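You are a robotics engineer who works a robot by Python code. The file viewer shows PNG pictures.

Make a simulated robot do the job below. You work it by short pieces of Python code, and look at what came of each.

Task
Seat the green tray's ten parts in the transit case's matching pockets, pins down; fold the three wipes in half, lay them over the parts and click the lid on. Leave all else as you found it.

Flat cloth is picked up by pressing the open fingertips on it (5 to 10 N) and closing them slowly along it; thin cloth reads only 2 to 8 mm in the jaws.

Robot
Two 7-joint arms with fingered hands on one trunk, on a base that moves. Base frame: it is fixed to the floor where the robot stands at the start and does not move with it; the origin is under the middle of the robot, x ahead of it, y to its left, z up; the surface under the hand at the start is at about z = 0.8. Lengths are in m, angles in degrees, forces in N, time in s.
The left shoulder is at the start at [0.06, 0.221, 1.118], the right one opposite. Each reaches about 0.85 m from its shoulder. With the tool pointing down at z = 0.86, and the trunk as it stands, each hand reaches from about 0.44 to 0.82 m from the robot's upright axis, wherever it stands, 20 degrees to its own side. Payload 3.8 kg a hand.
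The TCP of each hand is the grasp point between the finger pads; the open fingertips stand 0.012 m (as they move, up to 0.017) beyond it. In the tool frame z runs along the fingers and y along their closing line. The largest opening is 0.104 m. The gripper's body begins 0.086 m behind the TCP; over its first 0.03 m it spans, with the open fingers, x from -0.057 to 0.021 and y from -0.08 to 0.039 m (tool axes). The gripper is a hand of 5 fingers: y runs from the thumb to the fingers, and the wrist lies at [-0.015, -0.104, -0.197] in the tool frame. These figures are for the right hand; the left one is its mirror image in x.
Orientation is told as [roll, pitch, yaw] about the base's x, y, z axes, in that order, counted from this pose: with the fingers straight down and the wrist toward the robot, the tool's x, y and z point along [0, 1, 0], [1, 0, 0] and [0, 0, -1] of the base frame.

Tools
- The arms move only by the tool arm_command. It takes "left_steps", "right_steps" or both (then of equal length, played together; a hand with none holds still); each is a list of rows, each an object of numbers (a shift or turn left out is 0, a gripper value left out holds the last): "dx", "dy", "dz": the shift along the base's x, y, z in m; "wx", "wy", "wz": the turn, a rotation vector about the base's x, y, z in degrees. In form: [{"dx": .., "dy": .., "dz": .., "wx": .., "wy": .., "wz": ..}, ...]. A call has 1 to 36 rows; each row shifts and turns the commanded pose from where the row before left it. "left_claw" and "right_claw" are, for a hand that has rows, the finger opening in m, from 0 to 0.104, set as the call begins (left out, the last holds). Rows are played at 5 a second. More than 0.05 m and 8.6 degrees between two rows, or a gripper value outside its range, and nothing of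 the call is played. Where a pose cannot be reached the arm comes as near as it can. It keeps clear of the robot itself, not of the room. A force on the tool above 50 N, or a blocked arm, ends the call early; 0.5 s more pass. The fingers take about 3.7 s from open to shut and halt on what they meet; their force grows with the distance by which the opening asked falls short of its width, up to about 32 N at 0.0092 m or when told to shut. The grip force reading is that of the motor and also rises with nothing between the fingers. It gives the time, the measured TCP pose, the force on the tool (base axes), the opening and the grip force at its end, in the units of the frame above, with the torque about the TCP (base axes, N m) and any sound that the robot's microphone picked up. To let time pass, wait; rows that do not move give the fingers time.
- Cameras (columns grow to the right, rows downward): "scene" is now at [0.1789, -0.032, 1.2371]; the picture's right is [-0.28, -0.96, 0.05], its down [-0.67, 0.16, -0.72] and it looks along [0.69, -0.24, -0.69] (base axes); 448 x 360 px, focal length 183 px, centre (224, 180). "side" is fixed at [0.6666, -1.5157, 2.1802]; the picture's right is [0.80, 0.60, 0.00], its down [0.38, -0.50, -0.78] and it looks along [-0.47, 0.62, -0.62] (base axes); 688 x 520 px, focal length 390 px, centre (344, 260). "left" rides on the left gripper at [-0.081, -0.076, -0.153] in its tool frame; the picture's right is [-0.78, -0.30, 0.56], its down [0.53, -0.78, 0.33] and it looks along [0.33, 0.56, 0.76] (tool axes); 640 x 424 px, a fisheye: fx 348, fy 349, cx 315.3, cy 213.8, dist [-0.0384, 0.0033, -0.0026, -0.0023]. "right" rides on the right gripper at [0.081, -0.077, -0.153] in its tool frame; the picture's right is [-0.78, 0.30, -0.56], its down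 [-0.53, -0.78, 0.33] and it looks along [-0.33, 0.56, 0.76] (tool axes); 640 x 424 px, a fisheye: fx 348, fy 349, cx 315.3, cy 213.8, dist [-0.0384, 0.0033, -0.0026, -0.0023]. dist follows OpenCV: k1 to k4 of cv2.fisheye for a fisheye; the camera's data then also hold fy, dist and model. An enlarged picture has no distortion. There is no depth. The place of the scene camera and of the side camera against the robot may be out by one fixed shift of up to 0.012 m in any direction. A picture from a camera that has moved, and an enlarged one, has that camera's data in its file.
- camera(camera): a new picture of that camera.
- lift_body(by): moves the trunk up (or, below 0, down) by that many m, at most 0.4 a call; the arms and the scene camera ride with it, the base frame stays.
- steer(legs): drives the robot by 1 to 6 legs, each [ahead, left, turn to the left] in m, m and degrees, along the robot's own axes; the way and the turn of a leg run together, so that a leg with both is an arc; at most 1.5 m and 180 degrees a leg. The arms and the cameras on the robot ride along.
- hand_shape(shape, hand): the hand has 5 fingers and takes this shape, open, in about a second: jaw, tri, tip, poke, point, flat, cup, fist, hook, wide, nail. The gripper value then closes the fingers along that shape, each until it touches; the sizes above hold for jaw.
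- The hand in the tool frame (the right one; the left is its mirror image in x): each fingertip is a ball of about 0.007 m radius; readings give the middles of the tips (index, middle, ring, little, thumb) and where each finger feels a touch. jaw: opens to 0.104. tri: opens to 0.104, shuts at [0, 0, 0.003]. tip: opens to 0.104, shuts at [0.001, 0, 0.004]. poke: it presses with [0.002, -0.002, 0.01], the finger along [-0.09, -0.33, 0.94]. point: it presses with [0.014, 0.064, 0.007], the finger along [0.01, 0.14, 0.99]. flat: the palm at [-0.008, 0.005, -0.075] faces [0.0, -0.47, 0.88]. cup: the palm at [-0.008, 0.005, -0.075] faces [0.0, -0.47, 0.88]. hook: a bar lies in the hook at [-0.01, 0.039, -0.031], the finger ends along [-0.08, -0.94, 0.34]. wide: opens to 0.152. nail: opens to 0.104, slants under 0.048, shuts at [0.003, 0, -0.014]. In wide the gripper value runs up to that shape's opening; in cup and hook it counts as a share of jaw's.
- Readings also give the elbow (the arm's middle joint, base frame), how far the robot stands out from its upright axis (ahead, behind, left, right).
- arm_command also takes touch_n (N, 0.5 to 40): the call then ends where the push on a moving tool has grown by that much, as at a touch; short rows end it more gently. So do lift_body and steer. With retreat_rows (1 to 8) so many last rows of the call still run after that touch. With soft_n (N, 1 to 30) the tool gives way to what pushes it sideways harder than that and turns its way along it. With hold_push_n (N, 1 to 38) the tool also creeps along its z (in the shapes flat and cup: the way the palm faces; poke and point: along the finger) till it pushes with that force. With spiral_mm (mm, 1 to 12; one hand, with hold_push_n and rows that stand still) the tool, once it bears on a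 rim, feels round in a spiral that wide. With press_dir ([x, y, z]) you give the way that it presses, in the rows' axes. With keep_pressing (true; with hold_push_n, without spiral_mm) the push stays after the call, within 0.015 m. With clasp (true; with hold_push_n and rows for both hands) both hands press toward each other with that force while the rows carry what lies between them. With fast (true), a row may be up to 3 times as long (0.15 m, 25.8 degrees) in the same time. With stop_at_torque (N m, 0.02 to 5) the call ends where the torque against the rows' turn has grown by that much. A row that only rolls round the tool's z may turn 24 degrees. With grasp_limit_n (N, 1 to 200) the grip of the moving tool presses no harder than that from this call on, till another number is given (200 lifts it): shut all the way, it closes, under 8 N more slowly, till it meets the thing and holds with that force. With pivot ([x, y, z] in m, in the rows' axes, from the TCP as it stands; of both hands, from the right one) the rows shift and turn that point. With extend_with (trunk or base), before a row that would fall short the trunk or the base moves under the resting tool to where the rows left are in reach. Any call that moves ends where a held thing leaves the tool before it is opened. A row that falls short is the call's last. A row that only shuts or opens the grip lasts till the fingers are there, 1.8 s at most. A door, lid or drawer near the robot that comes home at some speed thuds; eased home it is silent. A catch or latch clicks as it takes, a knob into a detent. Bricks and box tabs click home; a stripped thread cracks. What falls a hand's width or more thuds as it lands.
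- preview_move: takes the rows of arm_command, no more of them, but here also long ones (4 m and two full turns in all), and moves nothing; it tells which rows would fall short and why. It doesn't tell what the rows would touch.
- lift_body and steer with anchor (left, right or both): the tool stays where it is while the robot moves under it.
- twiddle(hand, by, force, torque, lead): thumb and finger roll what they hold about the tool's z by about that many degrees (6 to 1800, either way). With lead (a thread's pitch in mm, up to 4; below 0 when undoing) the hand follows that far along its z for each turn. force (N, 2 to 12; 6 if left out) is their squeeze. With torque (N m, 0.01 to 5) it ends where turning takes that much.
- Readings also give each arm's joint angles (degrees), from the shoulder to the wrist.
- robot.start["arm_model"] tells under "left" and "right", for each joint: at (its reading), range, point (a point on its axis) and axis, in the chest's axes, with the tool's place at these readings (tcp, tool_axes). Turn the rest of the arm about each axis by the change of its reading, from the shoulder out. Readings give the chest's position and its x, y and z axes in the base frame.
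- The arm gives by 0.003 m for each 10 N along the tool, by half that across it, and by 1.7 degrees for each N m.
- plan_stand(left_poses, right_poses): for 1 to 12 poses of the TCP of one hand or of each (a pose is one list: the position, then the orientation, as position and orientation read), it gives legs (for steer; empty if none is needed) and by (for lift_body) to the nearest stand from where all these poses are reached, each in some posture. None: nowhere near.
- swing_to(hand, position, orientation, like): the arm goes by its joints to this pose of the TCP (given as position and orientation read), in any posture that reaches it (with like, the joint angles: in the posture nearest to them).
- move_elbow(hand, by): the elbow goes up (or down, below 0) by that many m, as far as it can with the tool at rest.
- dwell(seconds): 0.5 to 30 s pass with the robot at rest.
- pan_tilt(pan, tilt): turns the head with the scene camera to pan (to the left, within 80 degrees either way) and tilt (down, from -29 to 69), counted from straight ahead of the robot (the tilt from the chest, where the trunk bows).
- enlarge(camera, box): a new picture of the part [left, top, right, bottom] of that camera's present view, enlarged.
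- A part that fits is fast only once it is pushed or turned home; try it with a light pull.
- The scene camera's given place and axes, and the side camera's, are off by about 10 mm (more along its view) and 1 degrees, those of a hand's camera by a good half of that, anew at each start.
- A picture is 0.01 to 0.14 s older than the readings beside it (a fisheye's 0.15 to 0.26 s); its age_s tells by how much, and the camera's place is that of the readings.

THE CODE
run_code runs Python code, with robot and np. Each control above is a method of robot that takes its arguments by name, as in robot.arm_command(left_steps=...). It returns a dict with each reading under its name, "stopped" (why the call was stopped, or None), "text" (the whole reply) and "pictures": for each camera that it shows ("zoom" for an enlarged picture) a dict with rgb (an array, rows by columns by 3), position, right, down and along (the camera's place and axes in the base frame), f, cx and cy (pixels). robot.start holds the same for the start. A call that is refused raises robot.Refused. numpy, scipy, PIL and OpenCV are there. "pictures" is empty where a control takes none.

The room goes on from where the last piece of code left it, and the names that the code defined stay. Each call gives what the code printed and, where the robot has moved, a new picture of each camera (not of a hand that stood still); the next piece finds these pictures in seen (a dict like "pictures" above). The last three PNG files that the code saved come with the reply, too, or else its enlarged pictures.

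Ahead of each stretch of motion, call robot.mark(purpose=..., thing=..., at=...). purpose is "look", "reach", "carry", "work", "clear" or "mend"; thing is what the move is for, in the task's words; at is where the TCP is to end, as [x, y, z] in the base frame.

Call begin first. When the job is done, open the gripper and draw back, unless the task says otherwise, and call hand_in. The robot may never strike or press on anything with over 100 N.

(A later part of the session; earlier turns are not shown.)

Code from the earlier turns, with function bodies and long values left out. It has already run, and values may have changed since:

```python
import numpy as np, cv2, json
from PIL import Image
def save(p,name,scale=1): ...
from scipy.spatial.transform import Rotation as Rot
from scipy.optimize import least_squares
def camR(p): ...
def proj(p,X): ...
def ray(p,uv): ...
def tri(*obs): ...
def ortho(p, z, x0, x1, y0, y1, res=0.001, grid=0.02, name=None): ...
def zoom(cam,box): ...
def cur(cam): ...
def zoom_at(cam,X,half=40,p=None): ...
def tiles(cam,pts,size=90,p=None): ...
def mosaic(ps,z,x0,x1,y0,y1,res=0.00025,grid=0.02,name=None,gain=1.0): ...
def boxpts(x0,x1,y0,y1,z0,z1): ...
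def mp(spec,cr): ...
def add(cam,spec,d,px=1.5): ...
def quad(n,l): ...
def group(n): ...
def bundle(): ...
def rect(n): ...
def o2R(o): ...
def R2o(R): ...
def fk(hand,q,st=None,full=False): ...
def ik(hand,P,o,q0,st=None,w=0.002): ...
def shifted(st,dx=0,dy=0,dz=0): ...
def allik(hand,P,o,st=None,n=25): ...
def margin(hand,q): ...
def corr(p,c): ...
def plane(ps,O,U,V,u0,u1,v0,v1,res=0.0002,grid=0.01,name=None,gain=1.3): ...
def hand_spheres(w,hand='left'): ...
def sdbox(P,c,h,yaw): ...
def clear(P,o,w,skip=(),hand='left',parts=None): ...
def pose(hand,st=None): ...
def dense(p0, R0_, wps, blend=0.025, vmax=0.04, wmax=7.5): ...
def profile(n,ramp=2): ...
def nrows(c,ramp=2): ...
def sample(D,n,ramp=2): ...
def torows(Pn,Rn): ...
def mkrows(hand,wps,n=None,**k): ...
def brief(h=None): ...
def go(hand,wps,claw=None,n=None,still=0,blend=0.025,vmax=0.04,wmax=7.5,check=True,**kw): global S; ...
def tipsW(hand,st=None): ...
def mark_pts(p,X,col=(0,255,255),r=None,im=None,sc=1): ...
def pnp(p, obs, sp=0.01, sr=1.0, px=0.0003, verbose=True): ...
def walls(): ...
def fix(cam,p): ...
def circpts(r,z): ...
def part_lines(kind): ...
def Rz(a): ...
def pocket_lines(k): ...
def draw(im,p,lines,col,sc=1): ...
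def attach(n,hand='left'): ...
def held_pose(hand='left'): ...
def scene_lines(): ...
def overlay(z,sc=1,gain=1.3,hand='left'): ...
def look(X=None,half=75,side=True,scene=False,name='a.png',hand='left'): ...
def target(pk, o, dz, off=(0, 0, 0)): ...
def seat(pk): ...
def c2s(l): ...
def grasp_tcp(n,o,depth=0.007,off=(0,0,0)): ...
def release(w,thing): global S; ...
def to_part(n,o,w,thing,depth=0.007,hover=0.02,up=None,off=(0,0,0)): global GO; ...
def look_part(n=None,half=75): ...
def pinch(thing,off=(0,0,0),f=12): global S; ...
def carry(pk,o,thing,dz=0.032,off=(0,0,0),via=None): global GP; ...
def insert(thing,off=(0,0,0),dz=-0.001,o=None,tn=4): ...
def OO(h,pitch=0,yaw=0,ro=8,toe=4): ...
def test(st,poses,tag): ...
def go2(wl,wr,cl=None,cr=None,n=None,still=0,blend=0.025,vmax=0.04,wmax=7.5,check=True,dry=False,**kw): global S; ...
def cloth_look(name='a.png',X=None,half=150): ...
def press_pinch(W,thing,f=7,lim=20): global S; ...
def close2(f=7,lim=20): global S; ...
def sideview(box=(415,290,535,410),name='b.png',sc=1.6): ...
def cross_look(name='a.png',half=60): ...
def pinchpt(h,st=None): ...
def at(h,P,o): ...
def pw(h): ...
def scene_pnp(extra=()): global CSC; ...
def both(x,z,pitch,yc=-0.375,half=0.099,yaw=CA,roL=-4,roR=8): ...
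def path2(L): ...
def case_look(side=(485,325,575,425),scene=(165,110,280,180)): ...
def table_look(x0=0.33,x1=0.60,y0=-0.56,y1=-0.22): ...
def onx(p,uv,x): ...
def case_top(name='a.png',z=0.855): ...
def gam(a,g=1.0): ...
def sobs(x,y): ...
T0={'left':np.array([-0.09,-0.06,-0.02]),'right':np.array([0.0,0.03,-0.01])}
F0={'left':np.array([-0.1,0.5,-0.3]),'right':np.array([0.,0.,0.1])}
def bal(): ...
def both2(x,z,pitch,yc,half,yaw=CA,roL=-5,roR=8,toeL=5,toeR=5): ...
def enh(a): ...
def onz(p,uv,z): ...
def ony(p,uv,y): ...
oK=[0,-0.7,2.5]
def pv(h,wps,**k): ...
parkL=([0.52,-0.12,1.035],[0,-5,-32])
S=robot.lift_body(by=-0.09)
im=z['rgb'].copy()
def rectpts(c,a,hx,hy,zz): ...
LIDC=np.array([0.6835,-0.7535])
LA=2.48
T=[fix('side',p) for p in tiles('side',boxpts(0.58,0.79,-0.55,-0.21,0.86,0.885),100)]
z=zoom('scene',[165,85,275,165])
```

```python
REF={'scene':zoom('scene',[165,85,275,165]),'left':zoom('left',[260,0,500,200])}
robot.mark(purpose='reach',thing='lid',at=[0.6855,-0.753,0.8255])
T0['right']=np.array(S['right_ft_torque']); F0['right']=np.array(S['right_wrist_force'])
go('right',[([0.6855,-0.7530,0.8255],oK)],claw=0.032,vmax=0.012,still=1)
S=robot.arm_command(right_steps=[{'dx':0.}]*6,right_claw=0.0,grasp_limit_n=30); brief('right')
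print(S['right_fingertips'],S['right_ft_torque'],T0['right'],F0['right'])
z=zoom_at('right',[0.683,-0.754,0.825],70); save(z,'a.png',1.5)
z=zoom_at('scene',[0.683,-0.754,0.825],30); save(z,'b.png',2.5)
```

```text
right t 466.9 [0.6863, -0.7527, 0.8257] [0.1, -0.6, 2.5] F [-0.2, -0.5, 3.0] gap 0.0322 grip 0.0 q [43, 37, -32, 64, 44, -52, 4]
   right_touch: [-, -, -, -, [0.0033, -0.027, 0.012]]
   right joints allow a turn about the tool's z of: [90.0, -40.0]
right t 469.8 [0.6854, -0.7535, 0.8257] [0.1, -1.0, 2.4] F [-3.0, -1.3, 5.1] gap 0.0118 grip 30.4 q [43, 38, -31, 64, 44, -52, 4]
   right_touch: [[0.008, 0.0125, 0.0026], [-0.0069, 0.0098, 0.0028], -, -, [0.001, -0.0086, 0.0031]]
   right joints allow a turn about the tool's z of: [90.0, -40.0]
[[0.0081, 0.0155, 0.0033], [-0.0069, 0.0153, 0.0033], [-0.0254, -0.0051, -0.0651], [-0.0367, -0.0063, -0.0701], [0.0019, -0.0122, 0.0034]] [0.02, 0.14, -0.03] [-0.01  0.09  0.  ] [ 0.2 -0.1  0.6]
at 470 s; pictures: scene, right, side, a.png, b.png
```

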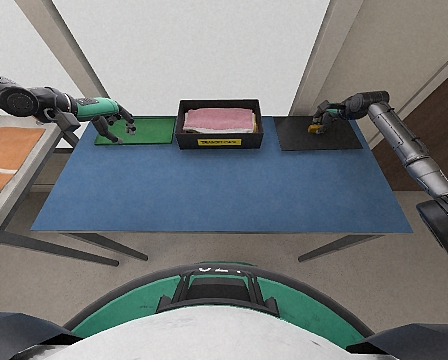

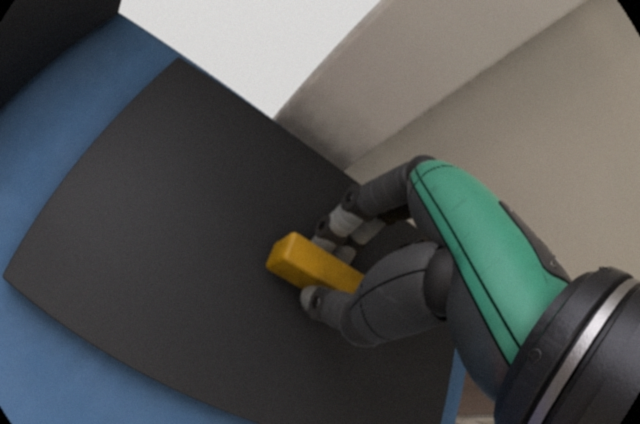

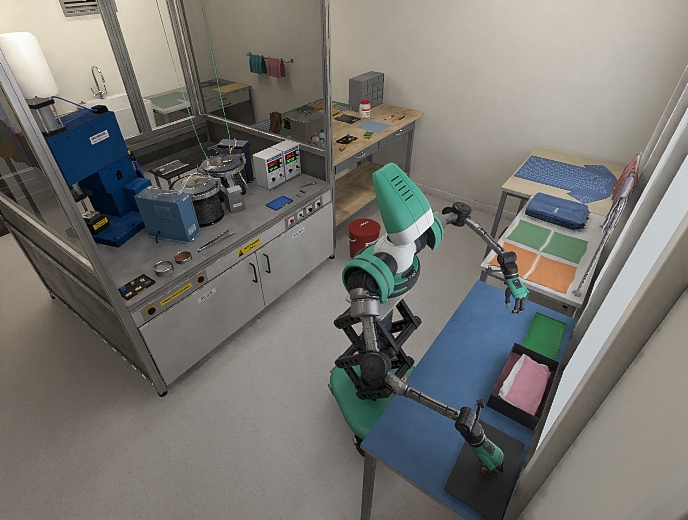

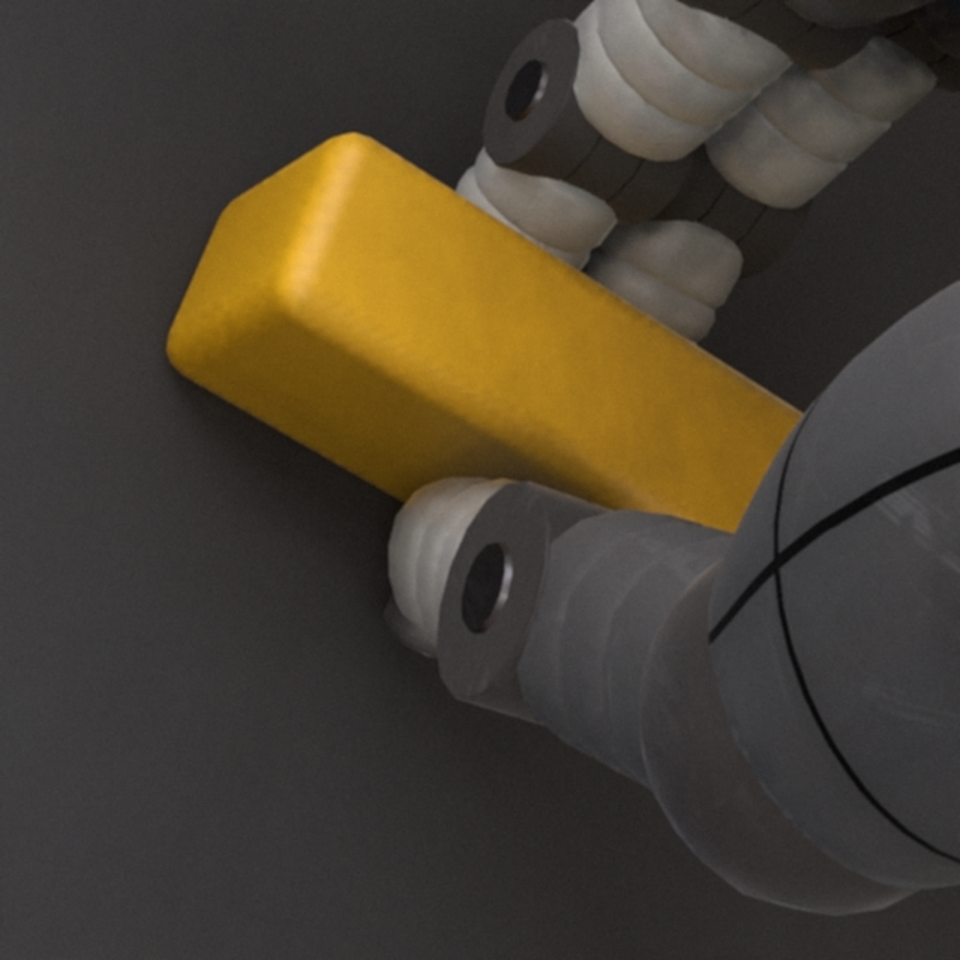

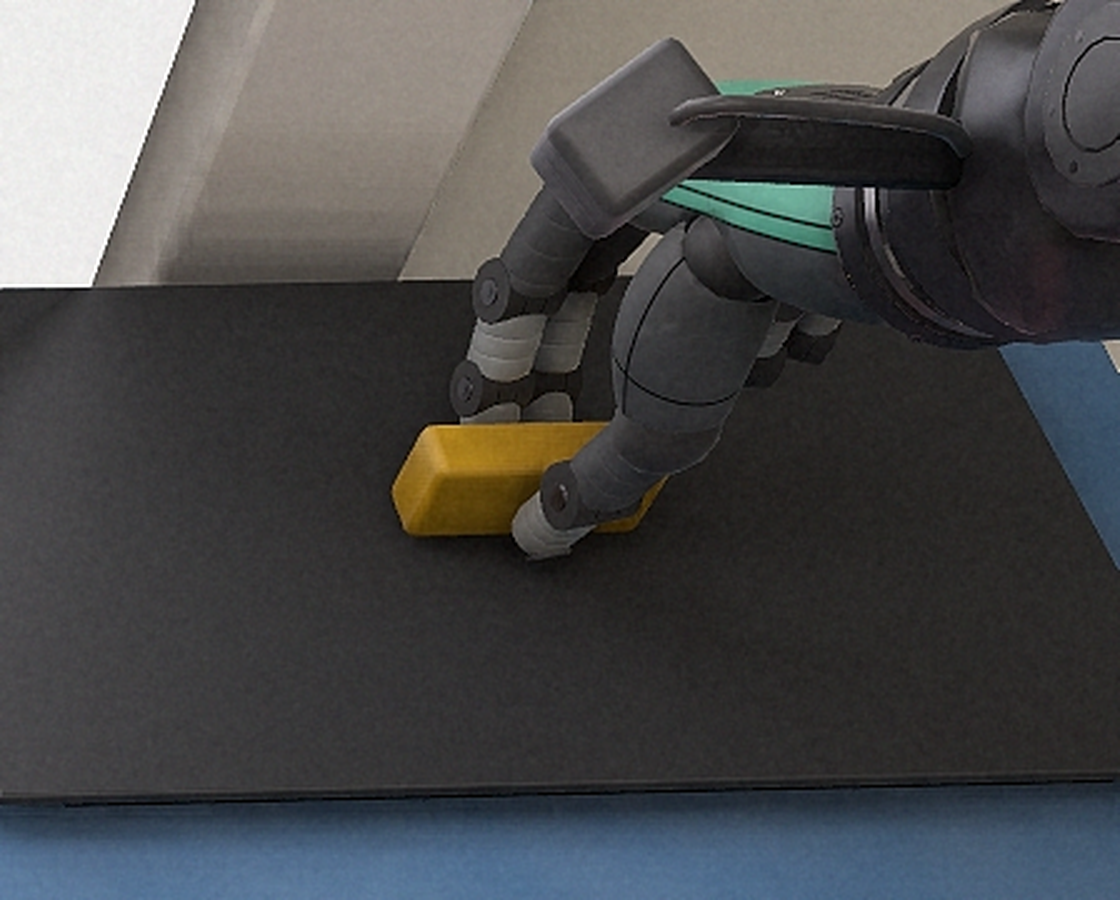

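```python
REF['right_table']=cur('right'); REF['right_zoom']=zoom('right',[0,20,330,350]); REF['S_table']=S
robot.mark(purpose='carry',thing='lid',at=[0.686,-0.3815,0.922])
oC=[0.1,-0.9,1.45]
go('right',[([0.683,-0.7535,0.85],[0.1,-0.9,2.4]),([0.670,-0.745,0.935],[0.1,-0.9,2.2]),([0.668,-0.60,0.945],[0.1,-0.9,1.8]),([0.676,-0.42,0.942],oC),([0.686,-0.3815,0.924],oC)],vmax=0.024,blend=0.03,still=1)
print(S['right_fingertips'],S['right_ft_torque'])
z=zoom('right',[0,20,330,350]); Image.fromarray(np.hstack([REF['right_zoom']['rgb'],z['rgb']])).save('a.png')
z=zoom('left',[260,0,500,200]); save(z,'b.png',1.7)
z=zoom('scene',[165,85,275,165]); save(z,'c.png',2.8)
```

```text
right t 474.9 [0.6867, -0.3814, 0.9215] [0.2, -0.8, 1.9] F [-0.7, -0.2, -1.8] gap 0.0098 grip 29.6 q [59, 2, -49, 66, 16, -75, 42]
   right_touch: [[0.007, 0.0066, 0.0022], [-0.0054, 0.0119, 0.0036], -, -, [-0.0063, -0.0087, 0.0028]]
   right joints allow a turn about the tool's z of: [50.0, -70.0]
[[0.009, 0.0114, 0.0021], [-0.0043, 0.0163, 0.0042], [-0.0243, -0.0044, -0.0662], [-0.0368, -0.0055, -0.0705], [-0.0082, -0.0103, 0.0019]] [0.02, 0.17, -0.07]
at 475 s; pictures: scene, right, side, a.png, b.png, c.png
```

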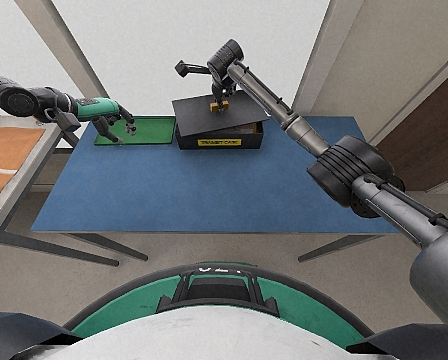

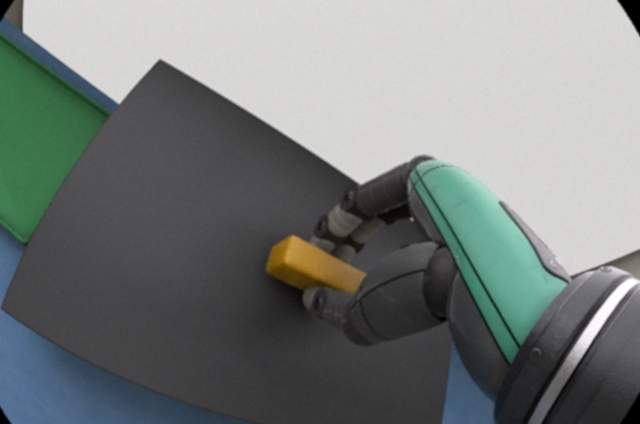

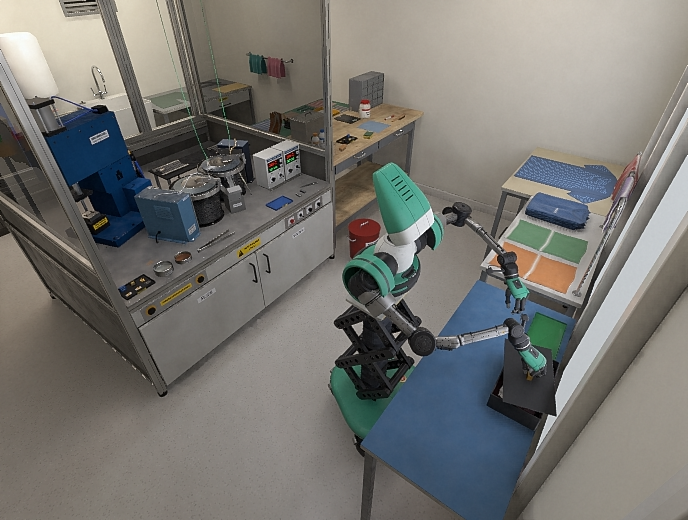

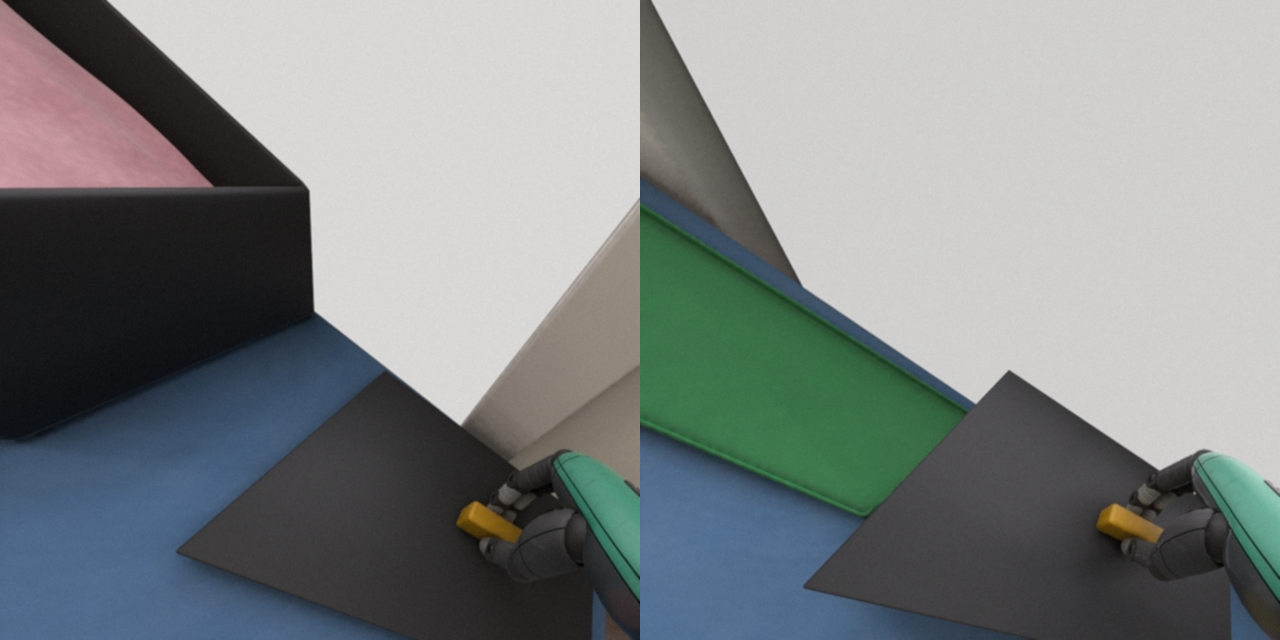

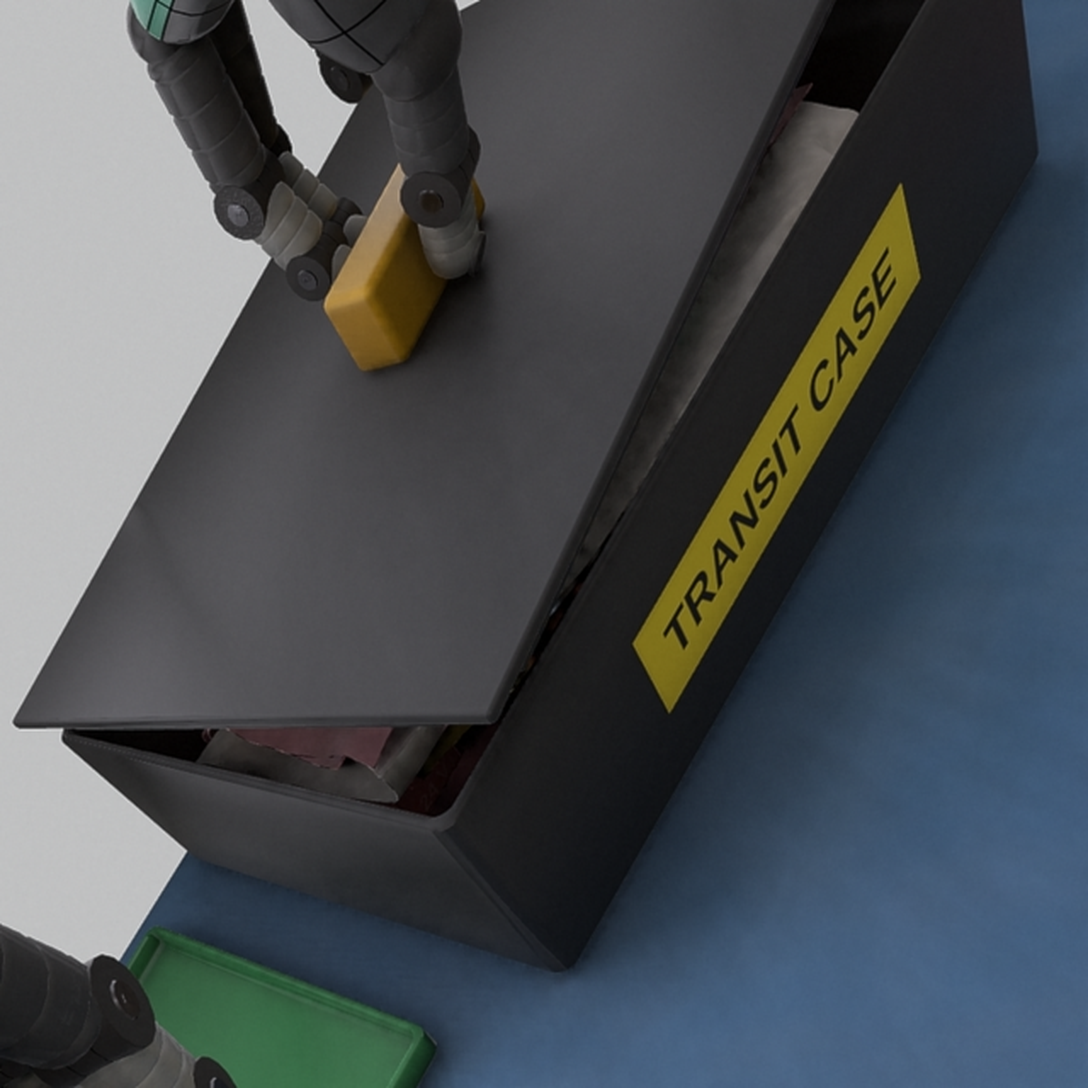

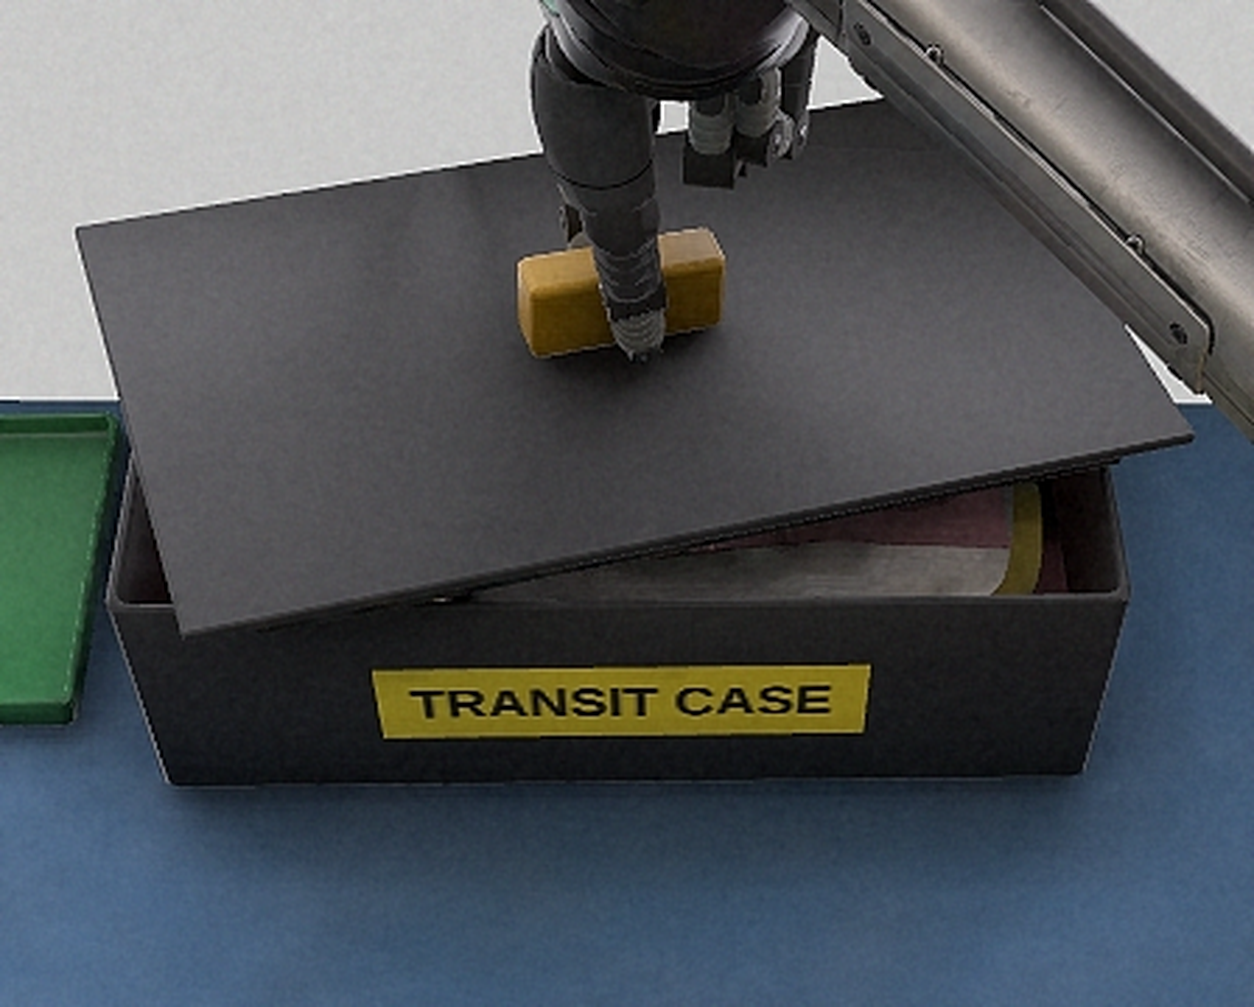

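```python
zs=fix('scene',zoom('scene',[165,85,275,165])); zl=fix('left',zoom('left',[260,0,500,200]))
zd=fix('side',zoom('side',[475,335,575,435])); save(zd,'a.png',2.0); print(zd['rgb'].shape)
T=[fix('side',p) for p in tiles('side',boxpts(0.56,0.81,-0.56,-0.20,0.88,0.91),100)]
mosaic(T,0.908,0.555,0.815,-0.565,-0.195,0.00027,0.02,'b.png',gain=1.8)
print(tri((zs,(76/2.8,230/2.8)),(zl,(14/1.7,719/1.7))))
print(tri((zs,(183/2.8,634/2.8)),(zl,(492/1.7,718/1.7))))
print('case near-left',tri((zs,(106/2.8,604/2.8)),(zl,(443/1.7,828/1.7))))
```

```text
(520, 688, 3)
(array([ 0.7085, -0.2136,  0.925 ]), array([0.0038, 0.0038]))
(array([ 0.5784, -0.2583,  0.8899]), array([0.0066, 0.0066]))
case near-left (array([ 0.5869, -0.2335,  0.8841]), array([0.0004, 0.0004]))
at 475 s; pictures: a.png, b.png
```

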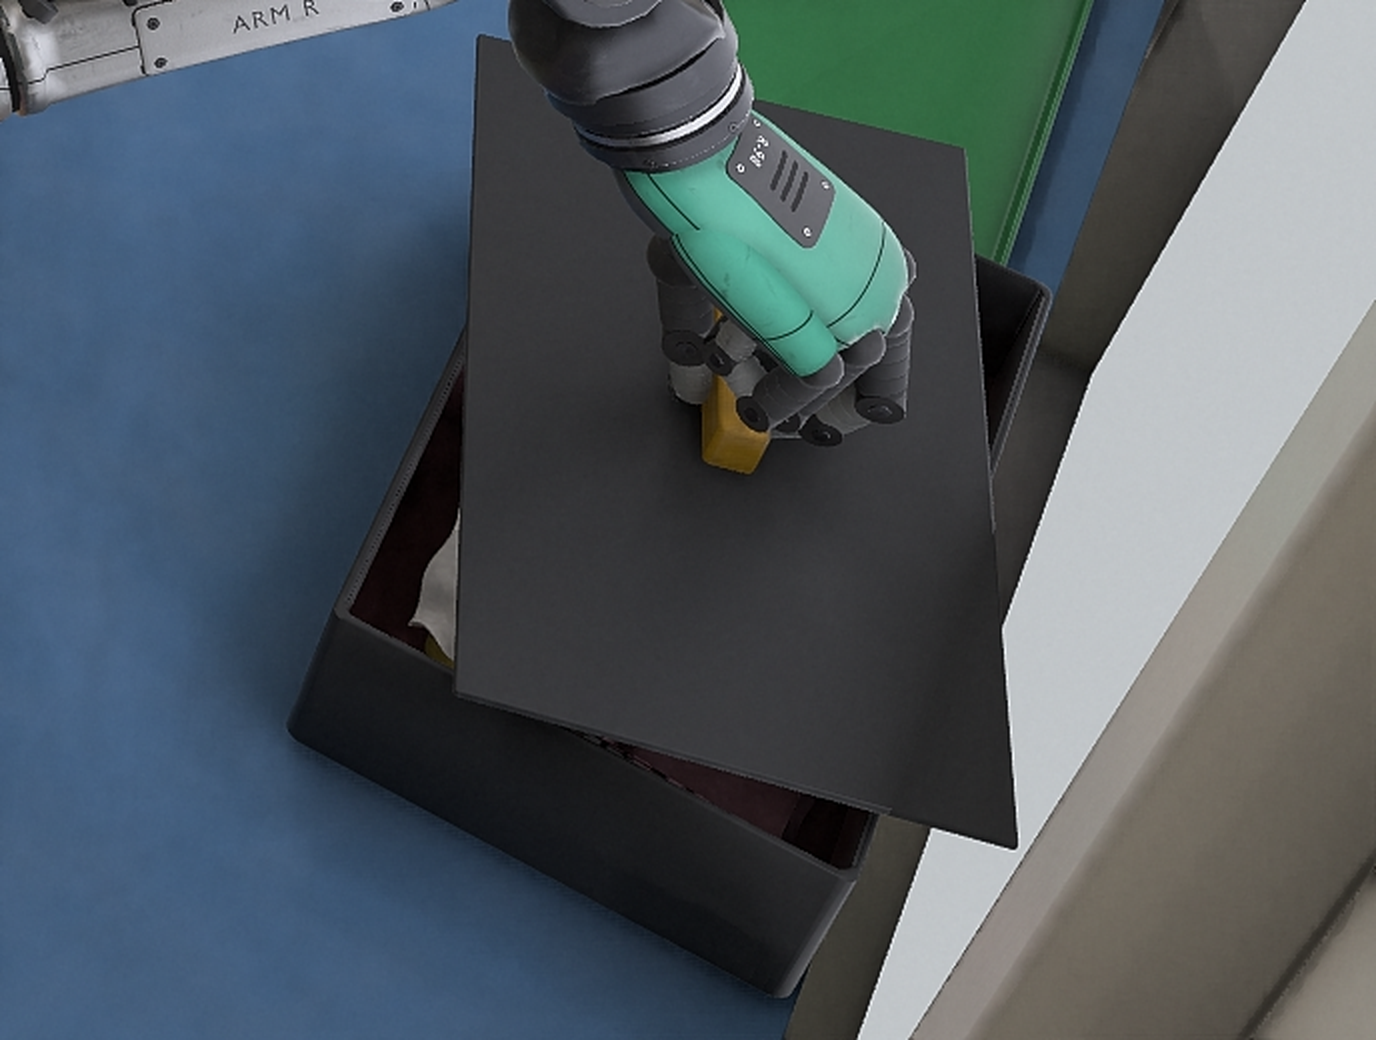

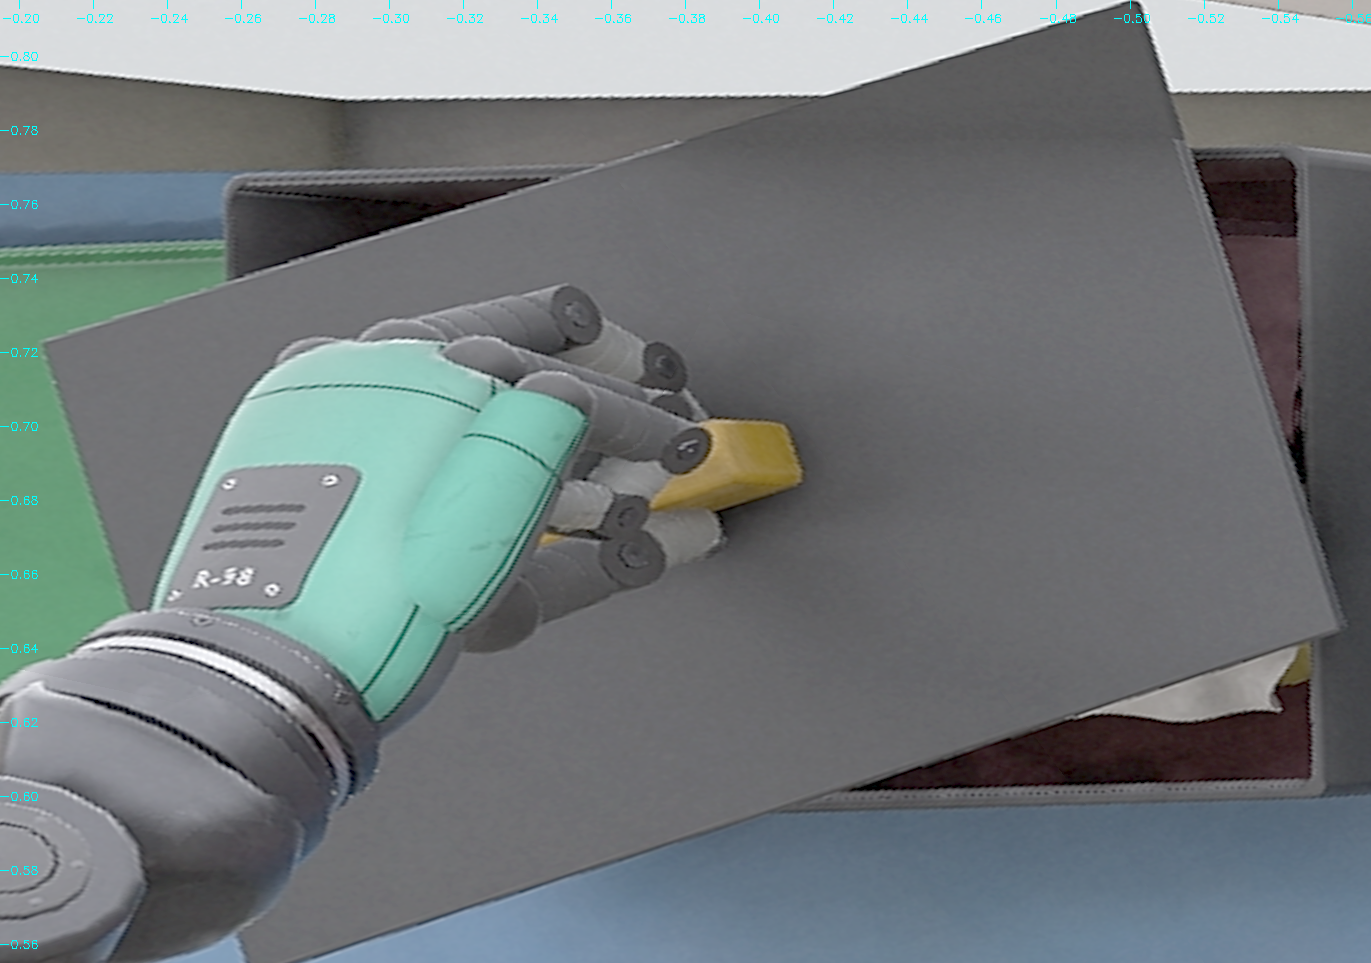

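```python
S=robot.dwell(seconds=0.5); brief('right'); print(S['right_fingertips'],S['right_ft_torque'])
zs=fix('scene',zoom('scene',[160,80,280,170])); zl=fix('left',zoom('left',[240,0,500,220]))
zd=fix('side',zoom('side',[475,335,575,435])); save(zd,'a.png',2.0); save(zs,'b.png',2.8); save(zl,'c.png',1.7)
```

```text
right t 475.4 [0.6872, -0.3815, 0.9213] [0.2, -0.8, 1.9] F [0.3, -0.3, -1.8] gap 0.0109 grip 29.8 q [59, 2, -49, 66, 16, -75, 42]
   right_touch: [[0.0075, 0.0093, 0.003], [-0.0099, 0.0118, 0.0037], -, -, [-0.0049, -0.0068, 0.0031]]
[[0.009, 0.0132, 0.0027], [-0.0097, 0.0156, 0.0043], [-0.0243, -0.0044, -0.0662], [-0.0368, -0.0055, -0.0705], [-0.0056, -0.0106, 0.0018]] [0.01, 0.09, -0.01]
at 475 s; pictures: scene, side, a.png, b.png, c.png
```

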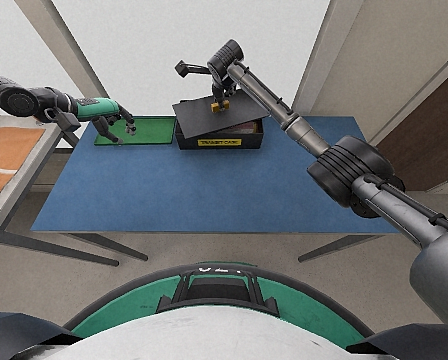

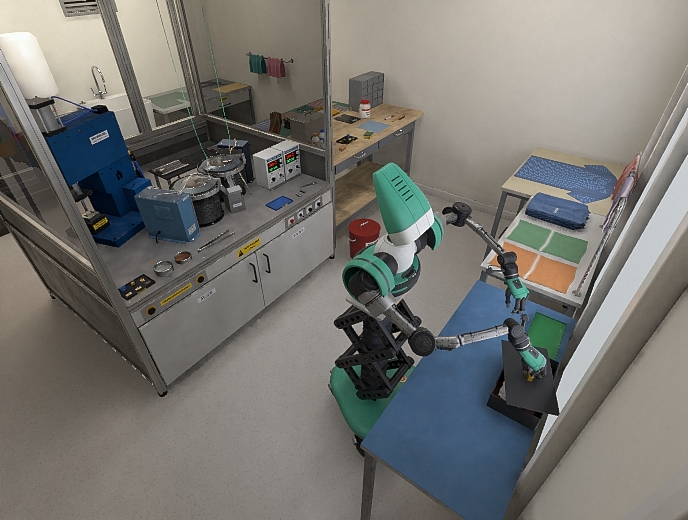

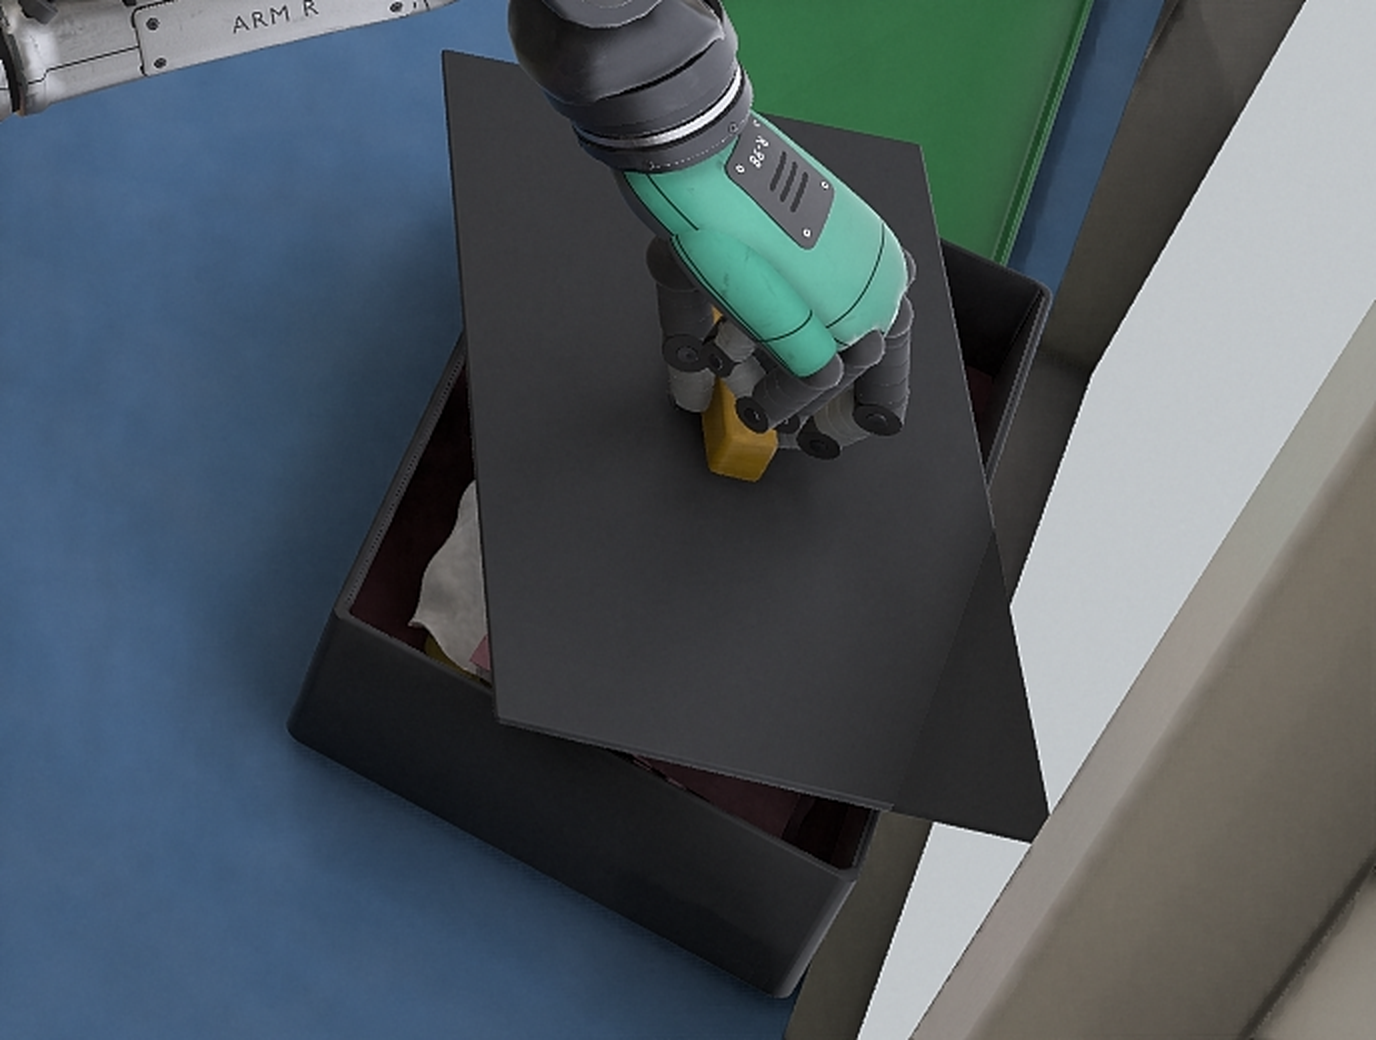

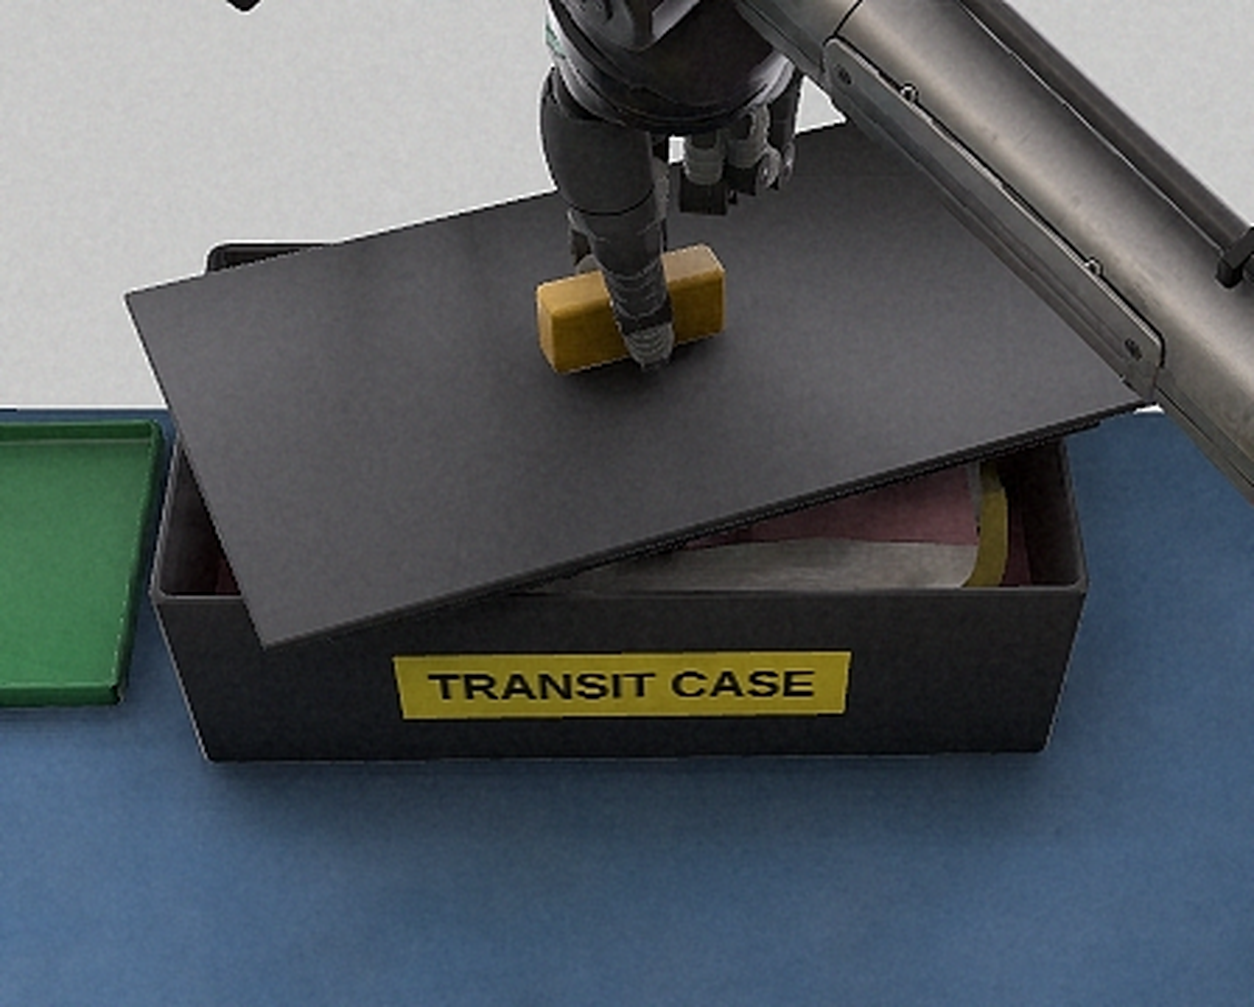

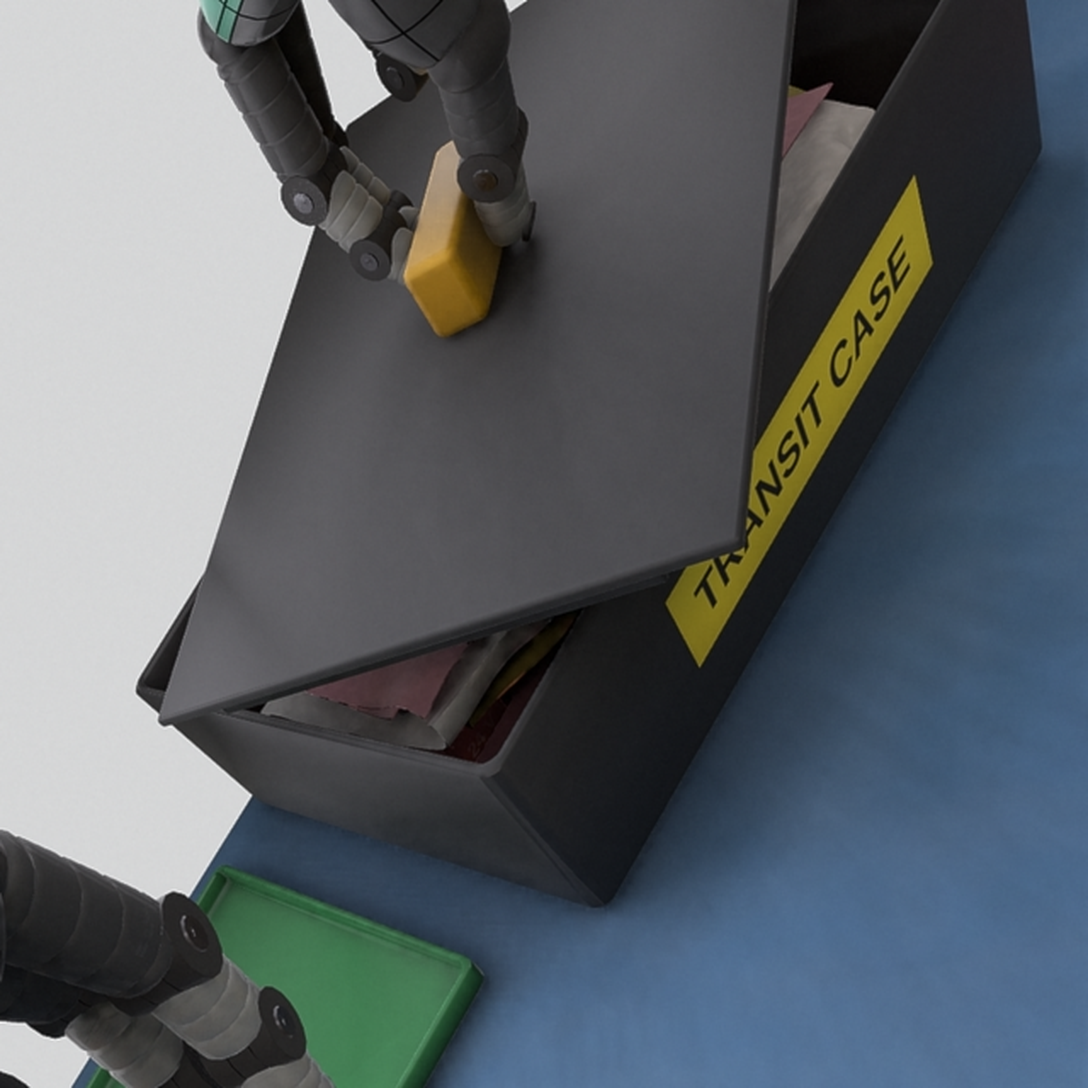

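```python
HX,HY=0.0897,0.1497
CORN={'FL':(1,1),'FR':(1,-1),'NR':(-1,-1),'NL':(-1,1)}
def lidfit(obs,x0=None):
    def pts(x,k):
        R=Rot.from_euler('xyz',x[3:],degrees=True).as_matrix(); return x[:3]+R@np.array([CORN[k][0]*HX,CORN[k][1]*HY,0])
    def f(x):
        r=[]
        for p,k,uv in obs:
            d=ray(p,uv); d=d/np.linalg.norm(d); r+=list(np.cross(d,pts(x,k)-np.array(p['position']))*1000)
        return np.array(r)
    s=least_squares(f,x0 if x0 is not None else np.array([0.684,-0.38,0.908,0,0,5.]),x_scale=[.001,.001,.001,.3,.3,.3])
    print('lid',np.round(s.x[:3],4),np.round(s.x[3:],2),'rms mm %.2f'%np.sqrt(np.mean(f(s.x)**2))); return s.x
d2=lambda u,v,k:(u/k,v/k)
x=lidfit([(zd,'NL',d2(443,50,2)),(zd,'FL',d2(919,146,2)),(zd,'NR',d2(497,719,2)),(zs,'FL',d2(125,295,2.8)),(zs,'NL',d2(266,646,2.8))])
print([np.round(onz(zd,uv,0.908),4) for uv in (d2(443,50,2),d2(919,146,2),d2(497,719,2))])
print('case', tri((zd,d2(336,610,2)),(zs,d2(1087,591,2.8))),tri((zd,d2(1050,289,2)),(zs,d2(208,245,2.8))))
print(zd.get('age_s'),zs.get('age_s'),zl.get('age_s'))
```

```text
lid [ 0.684  -0.3833  0.9042] [ 0.54  1.33 22.88] rms mm 0.45
[array([ 0.543 , -0.2795,  0.908 ]), array([ 0.7081, -0.2157,  0.908 ]), array([ 0.6603, -0.5585,  0.908 ])]
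case (array([ 0.5985, -0.5317,  0.8813]), array([0.0016, 0.0016])) (array([ 0.7687, -0.2278,  0.8808]), array([0.0011, 0.0011]))
0.13 0.128 0.189
at 475 s; pictures: none, as the robot has not moved
```

```python
robot.mark(purpose='mend',thing='lid',at=[0.687,-0.381,0.922])
w=np.array([1,2,3,3.5,3.5,3,2.5,1.5,1.]); w=w/w.sum()
rows=[{'wz':float(-21*k),'dy':float(0.001*k),'dz':float(0.001*k)} for k in w]+[{'dx':0.}]*4
print(robot.preview_move(right_steps=rows)['text'][:100])
S=robot.arm_command(right_steps=rows); brief('right'); print(S['right_fingertips'],S['right_ft_torque'])
def lidpics():
    global zs,zl,zd
    zs=fix('scene',zoom('scene',[165,85,275,165])); zl=fix('left',zoom('left',[255,0,500,200]))
    zd=fix('side',zoom('side',[475,335,575,435])); save(zd,'a.png',2.0); save(zs,'b.png',2.8); save(zl,'c.png',1.7)
lidpics()
```

```text
every row is in reach
right fingertips at the last pose, as now bent (base frame): [[0.702, -0.376, 
right t 478.5 [0.6865, -0.3795, 0.9223] [0.4, -0.7, -19.1] F [-0.6, -0.1, -1.8] gap 0.0112 grip 30.0 q [65, -2, -58, 58, 13, -83, 66]
   right_touch: [[0.0104, 0.011, 0.0036], [-0.0154, 0.0088, 0.0019], -, -, [0.0008, -0.0081, 0.0025]]
   right joints allow a turn about the tool's z of: [30.0, -100.0]
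[[0.009, 0.0149, 0.0041], [-0.016, 0.0129, 0.0034], [-0.0243, -0.0044, -0.0662], [-0.0368, -0.0055, -0.0705], [0.0009, -0.0111, 0.0039]] [0.03, 0.11, 0.11]
at 478 s; pictures: scene, right, side, a.png, b.png, c.png
```

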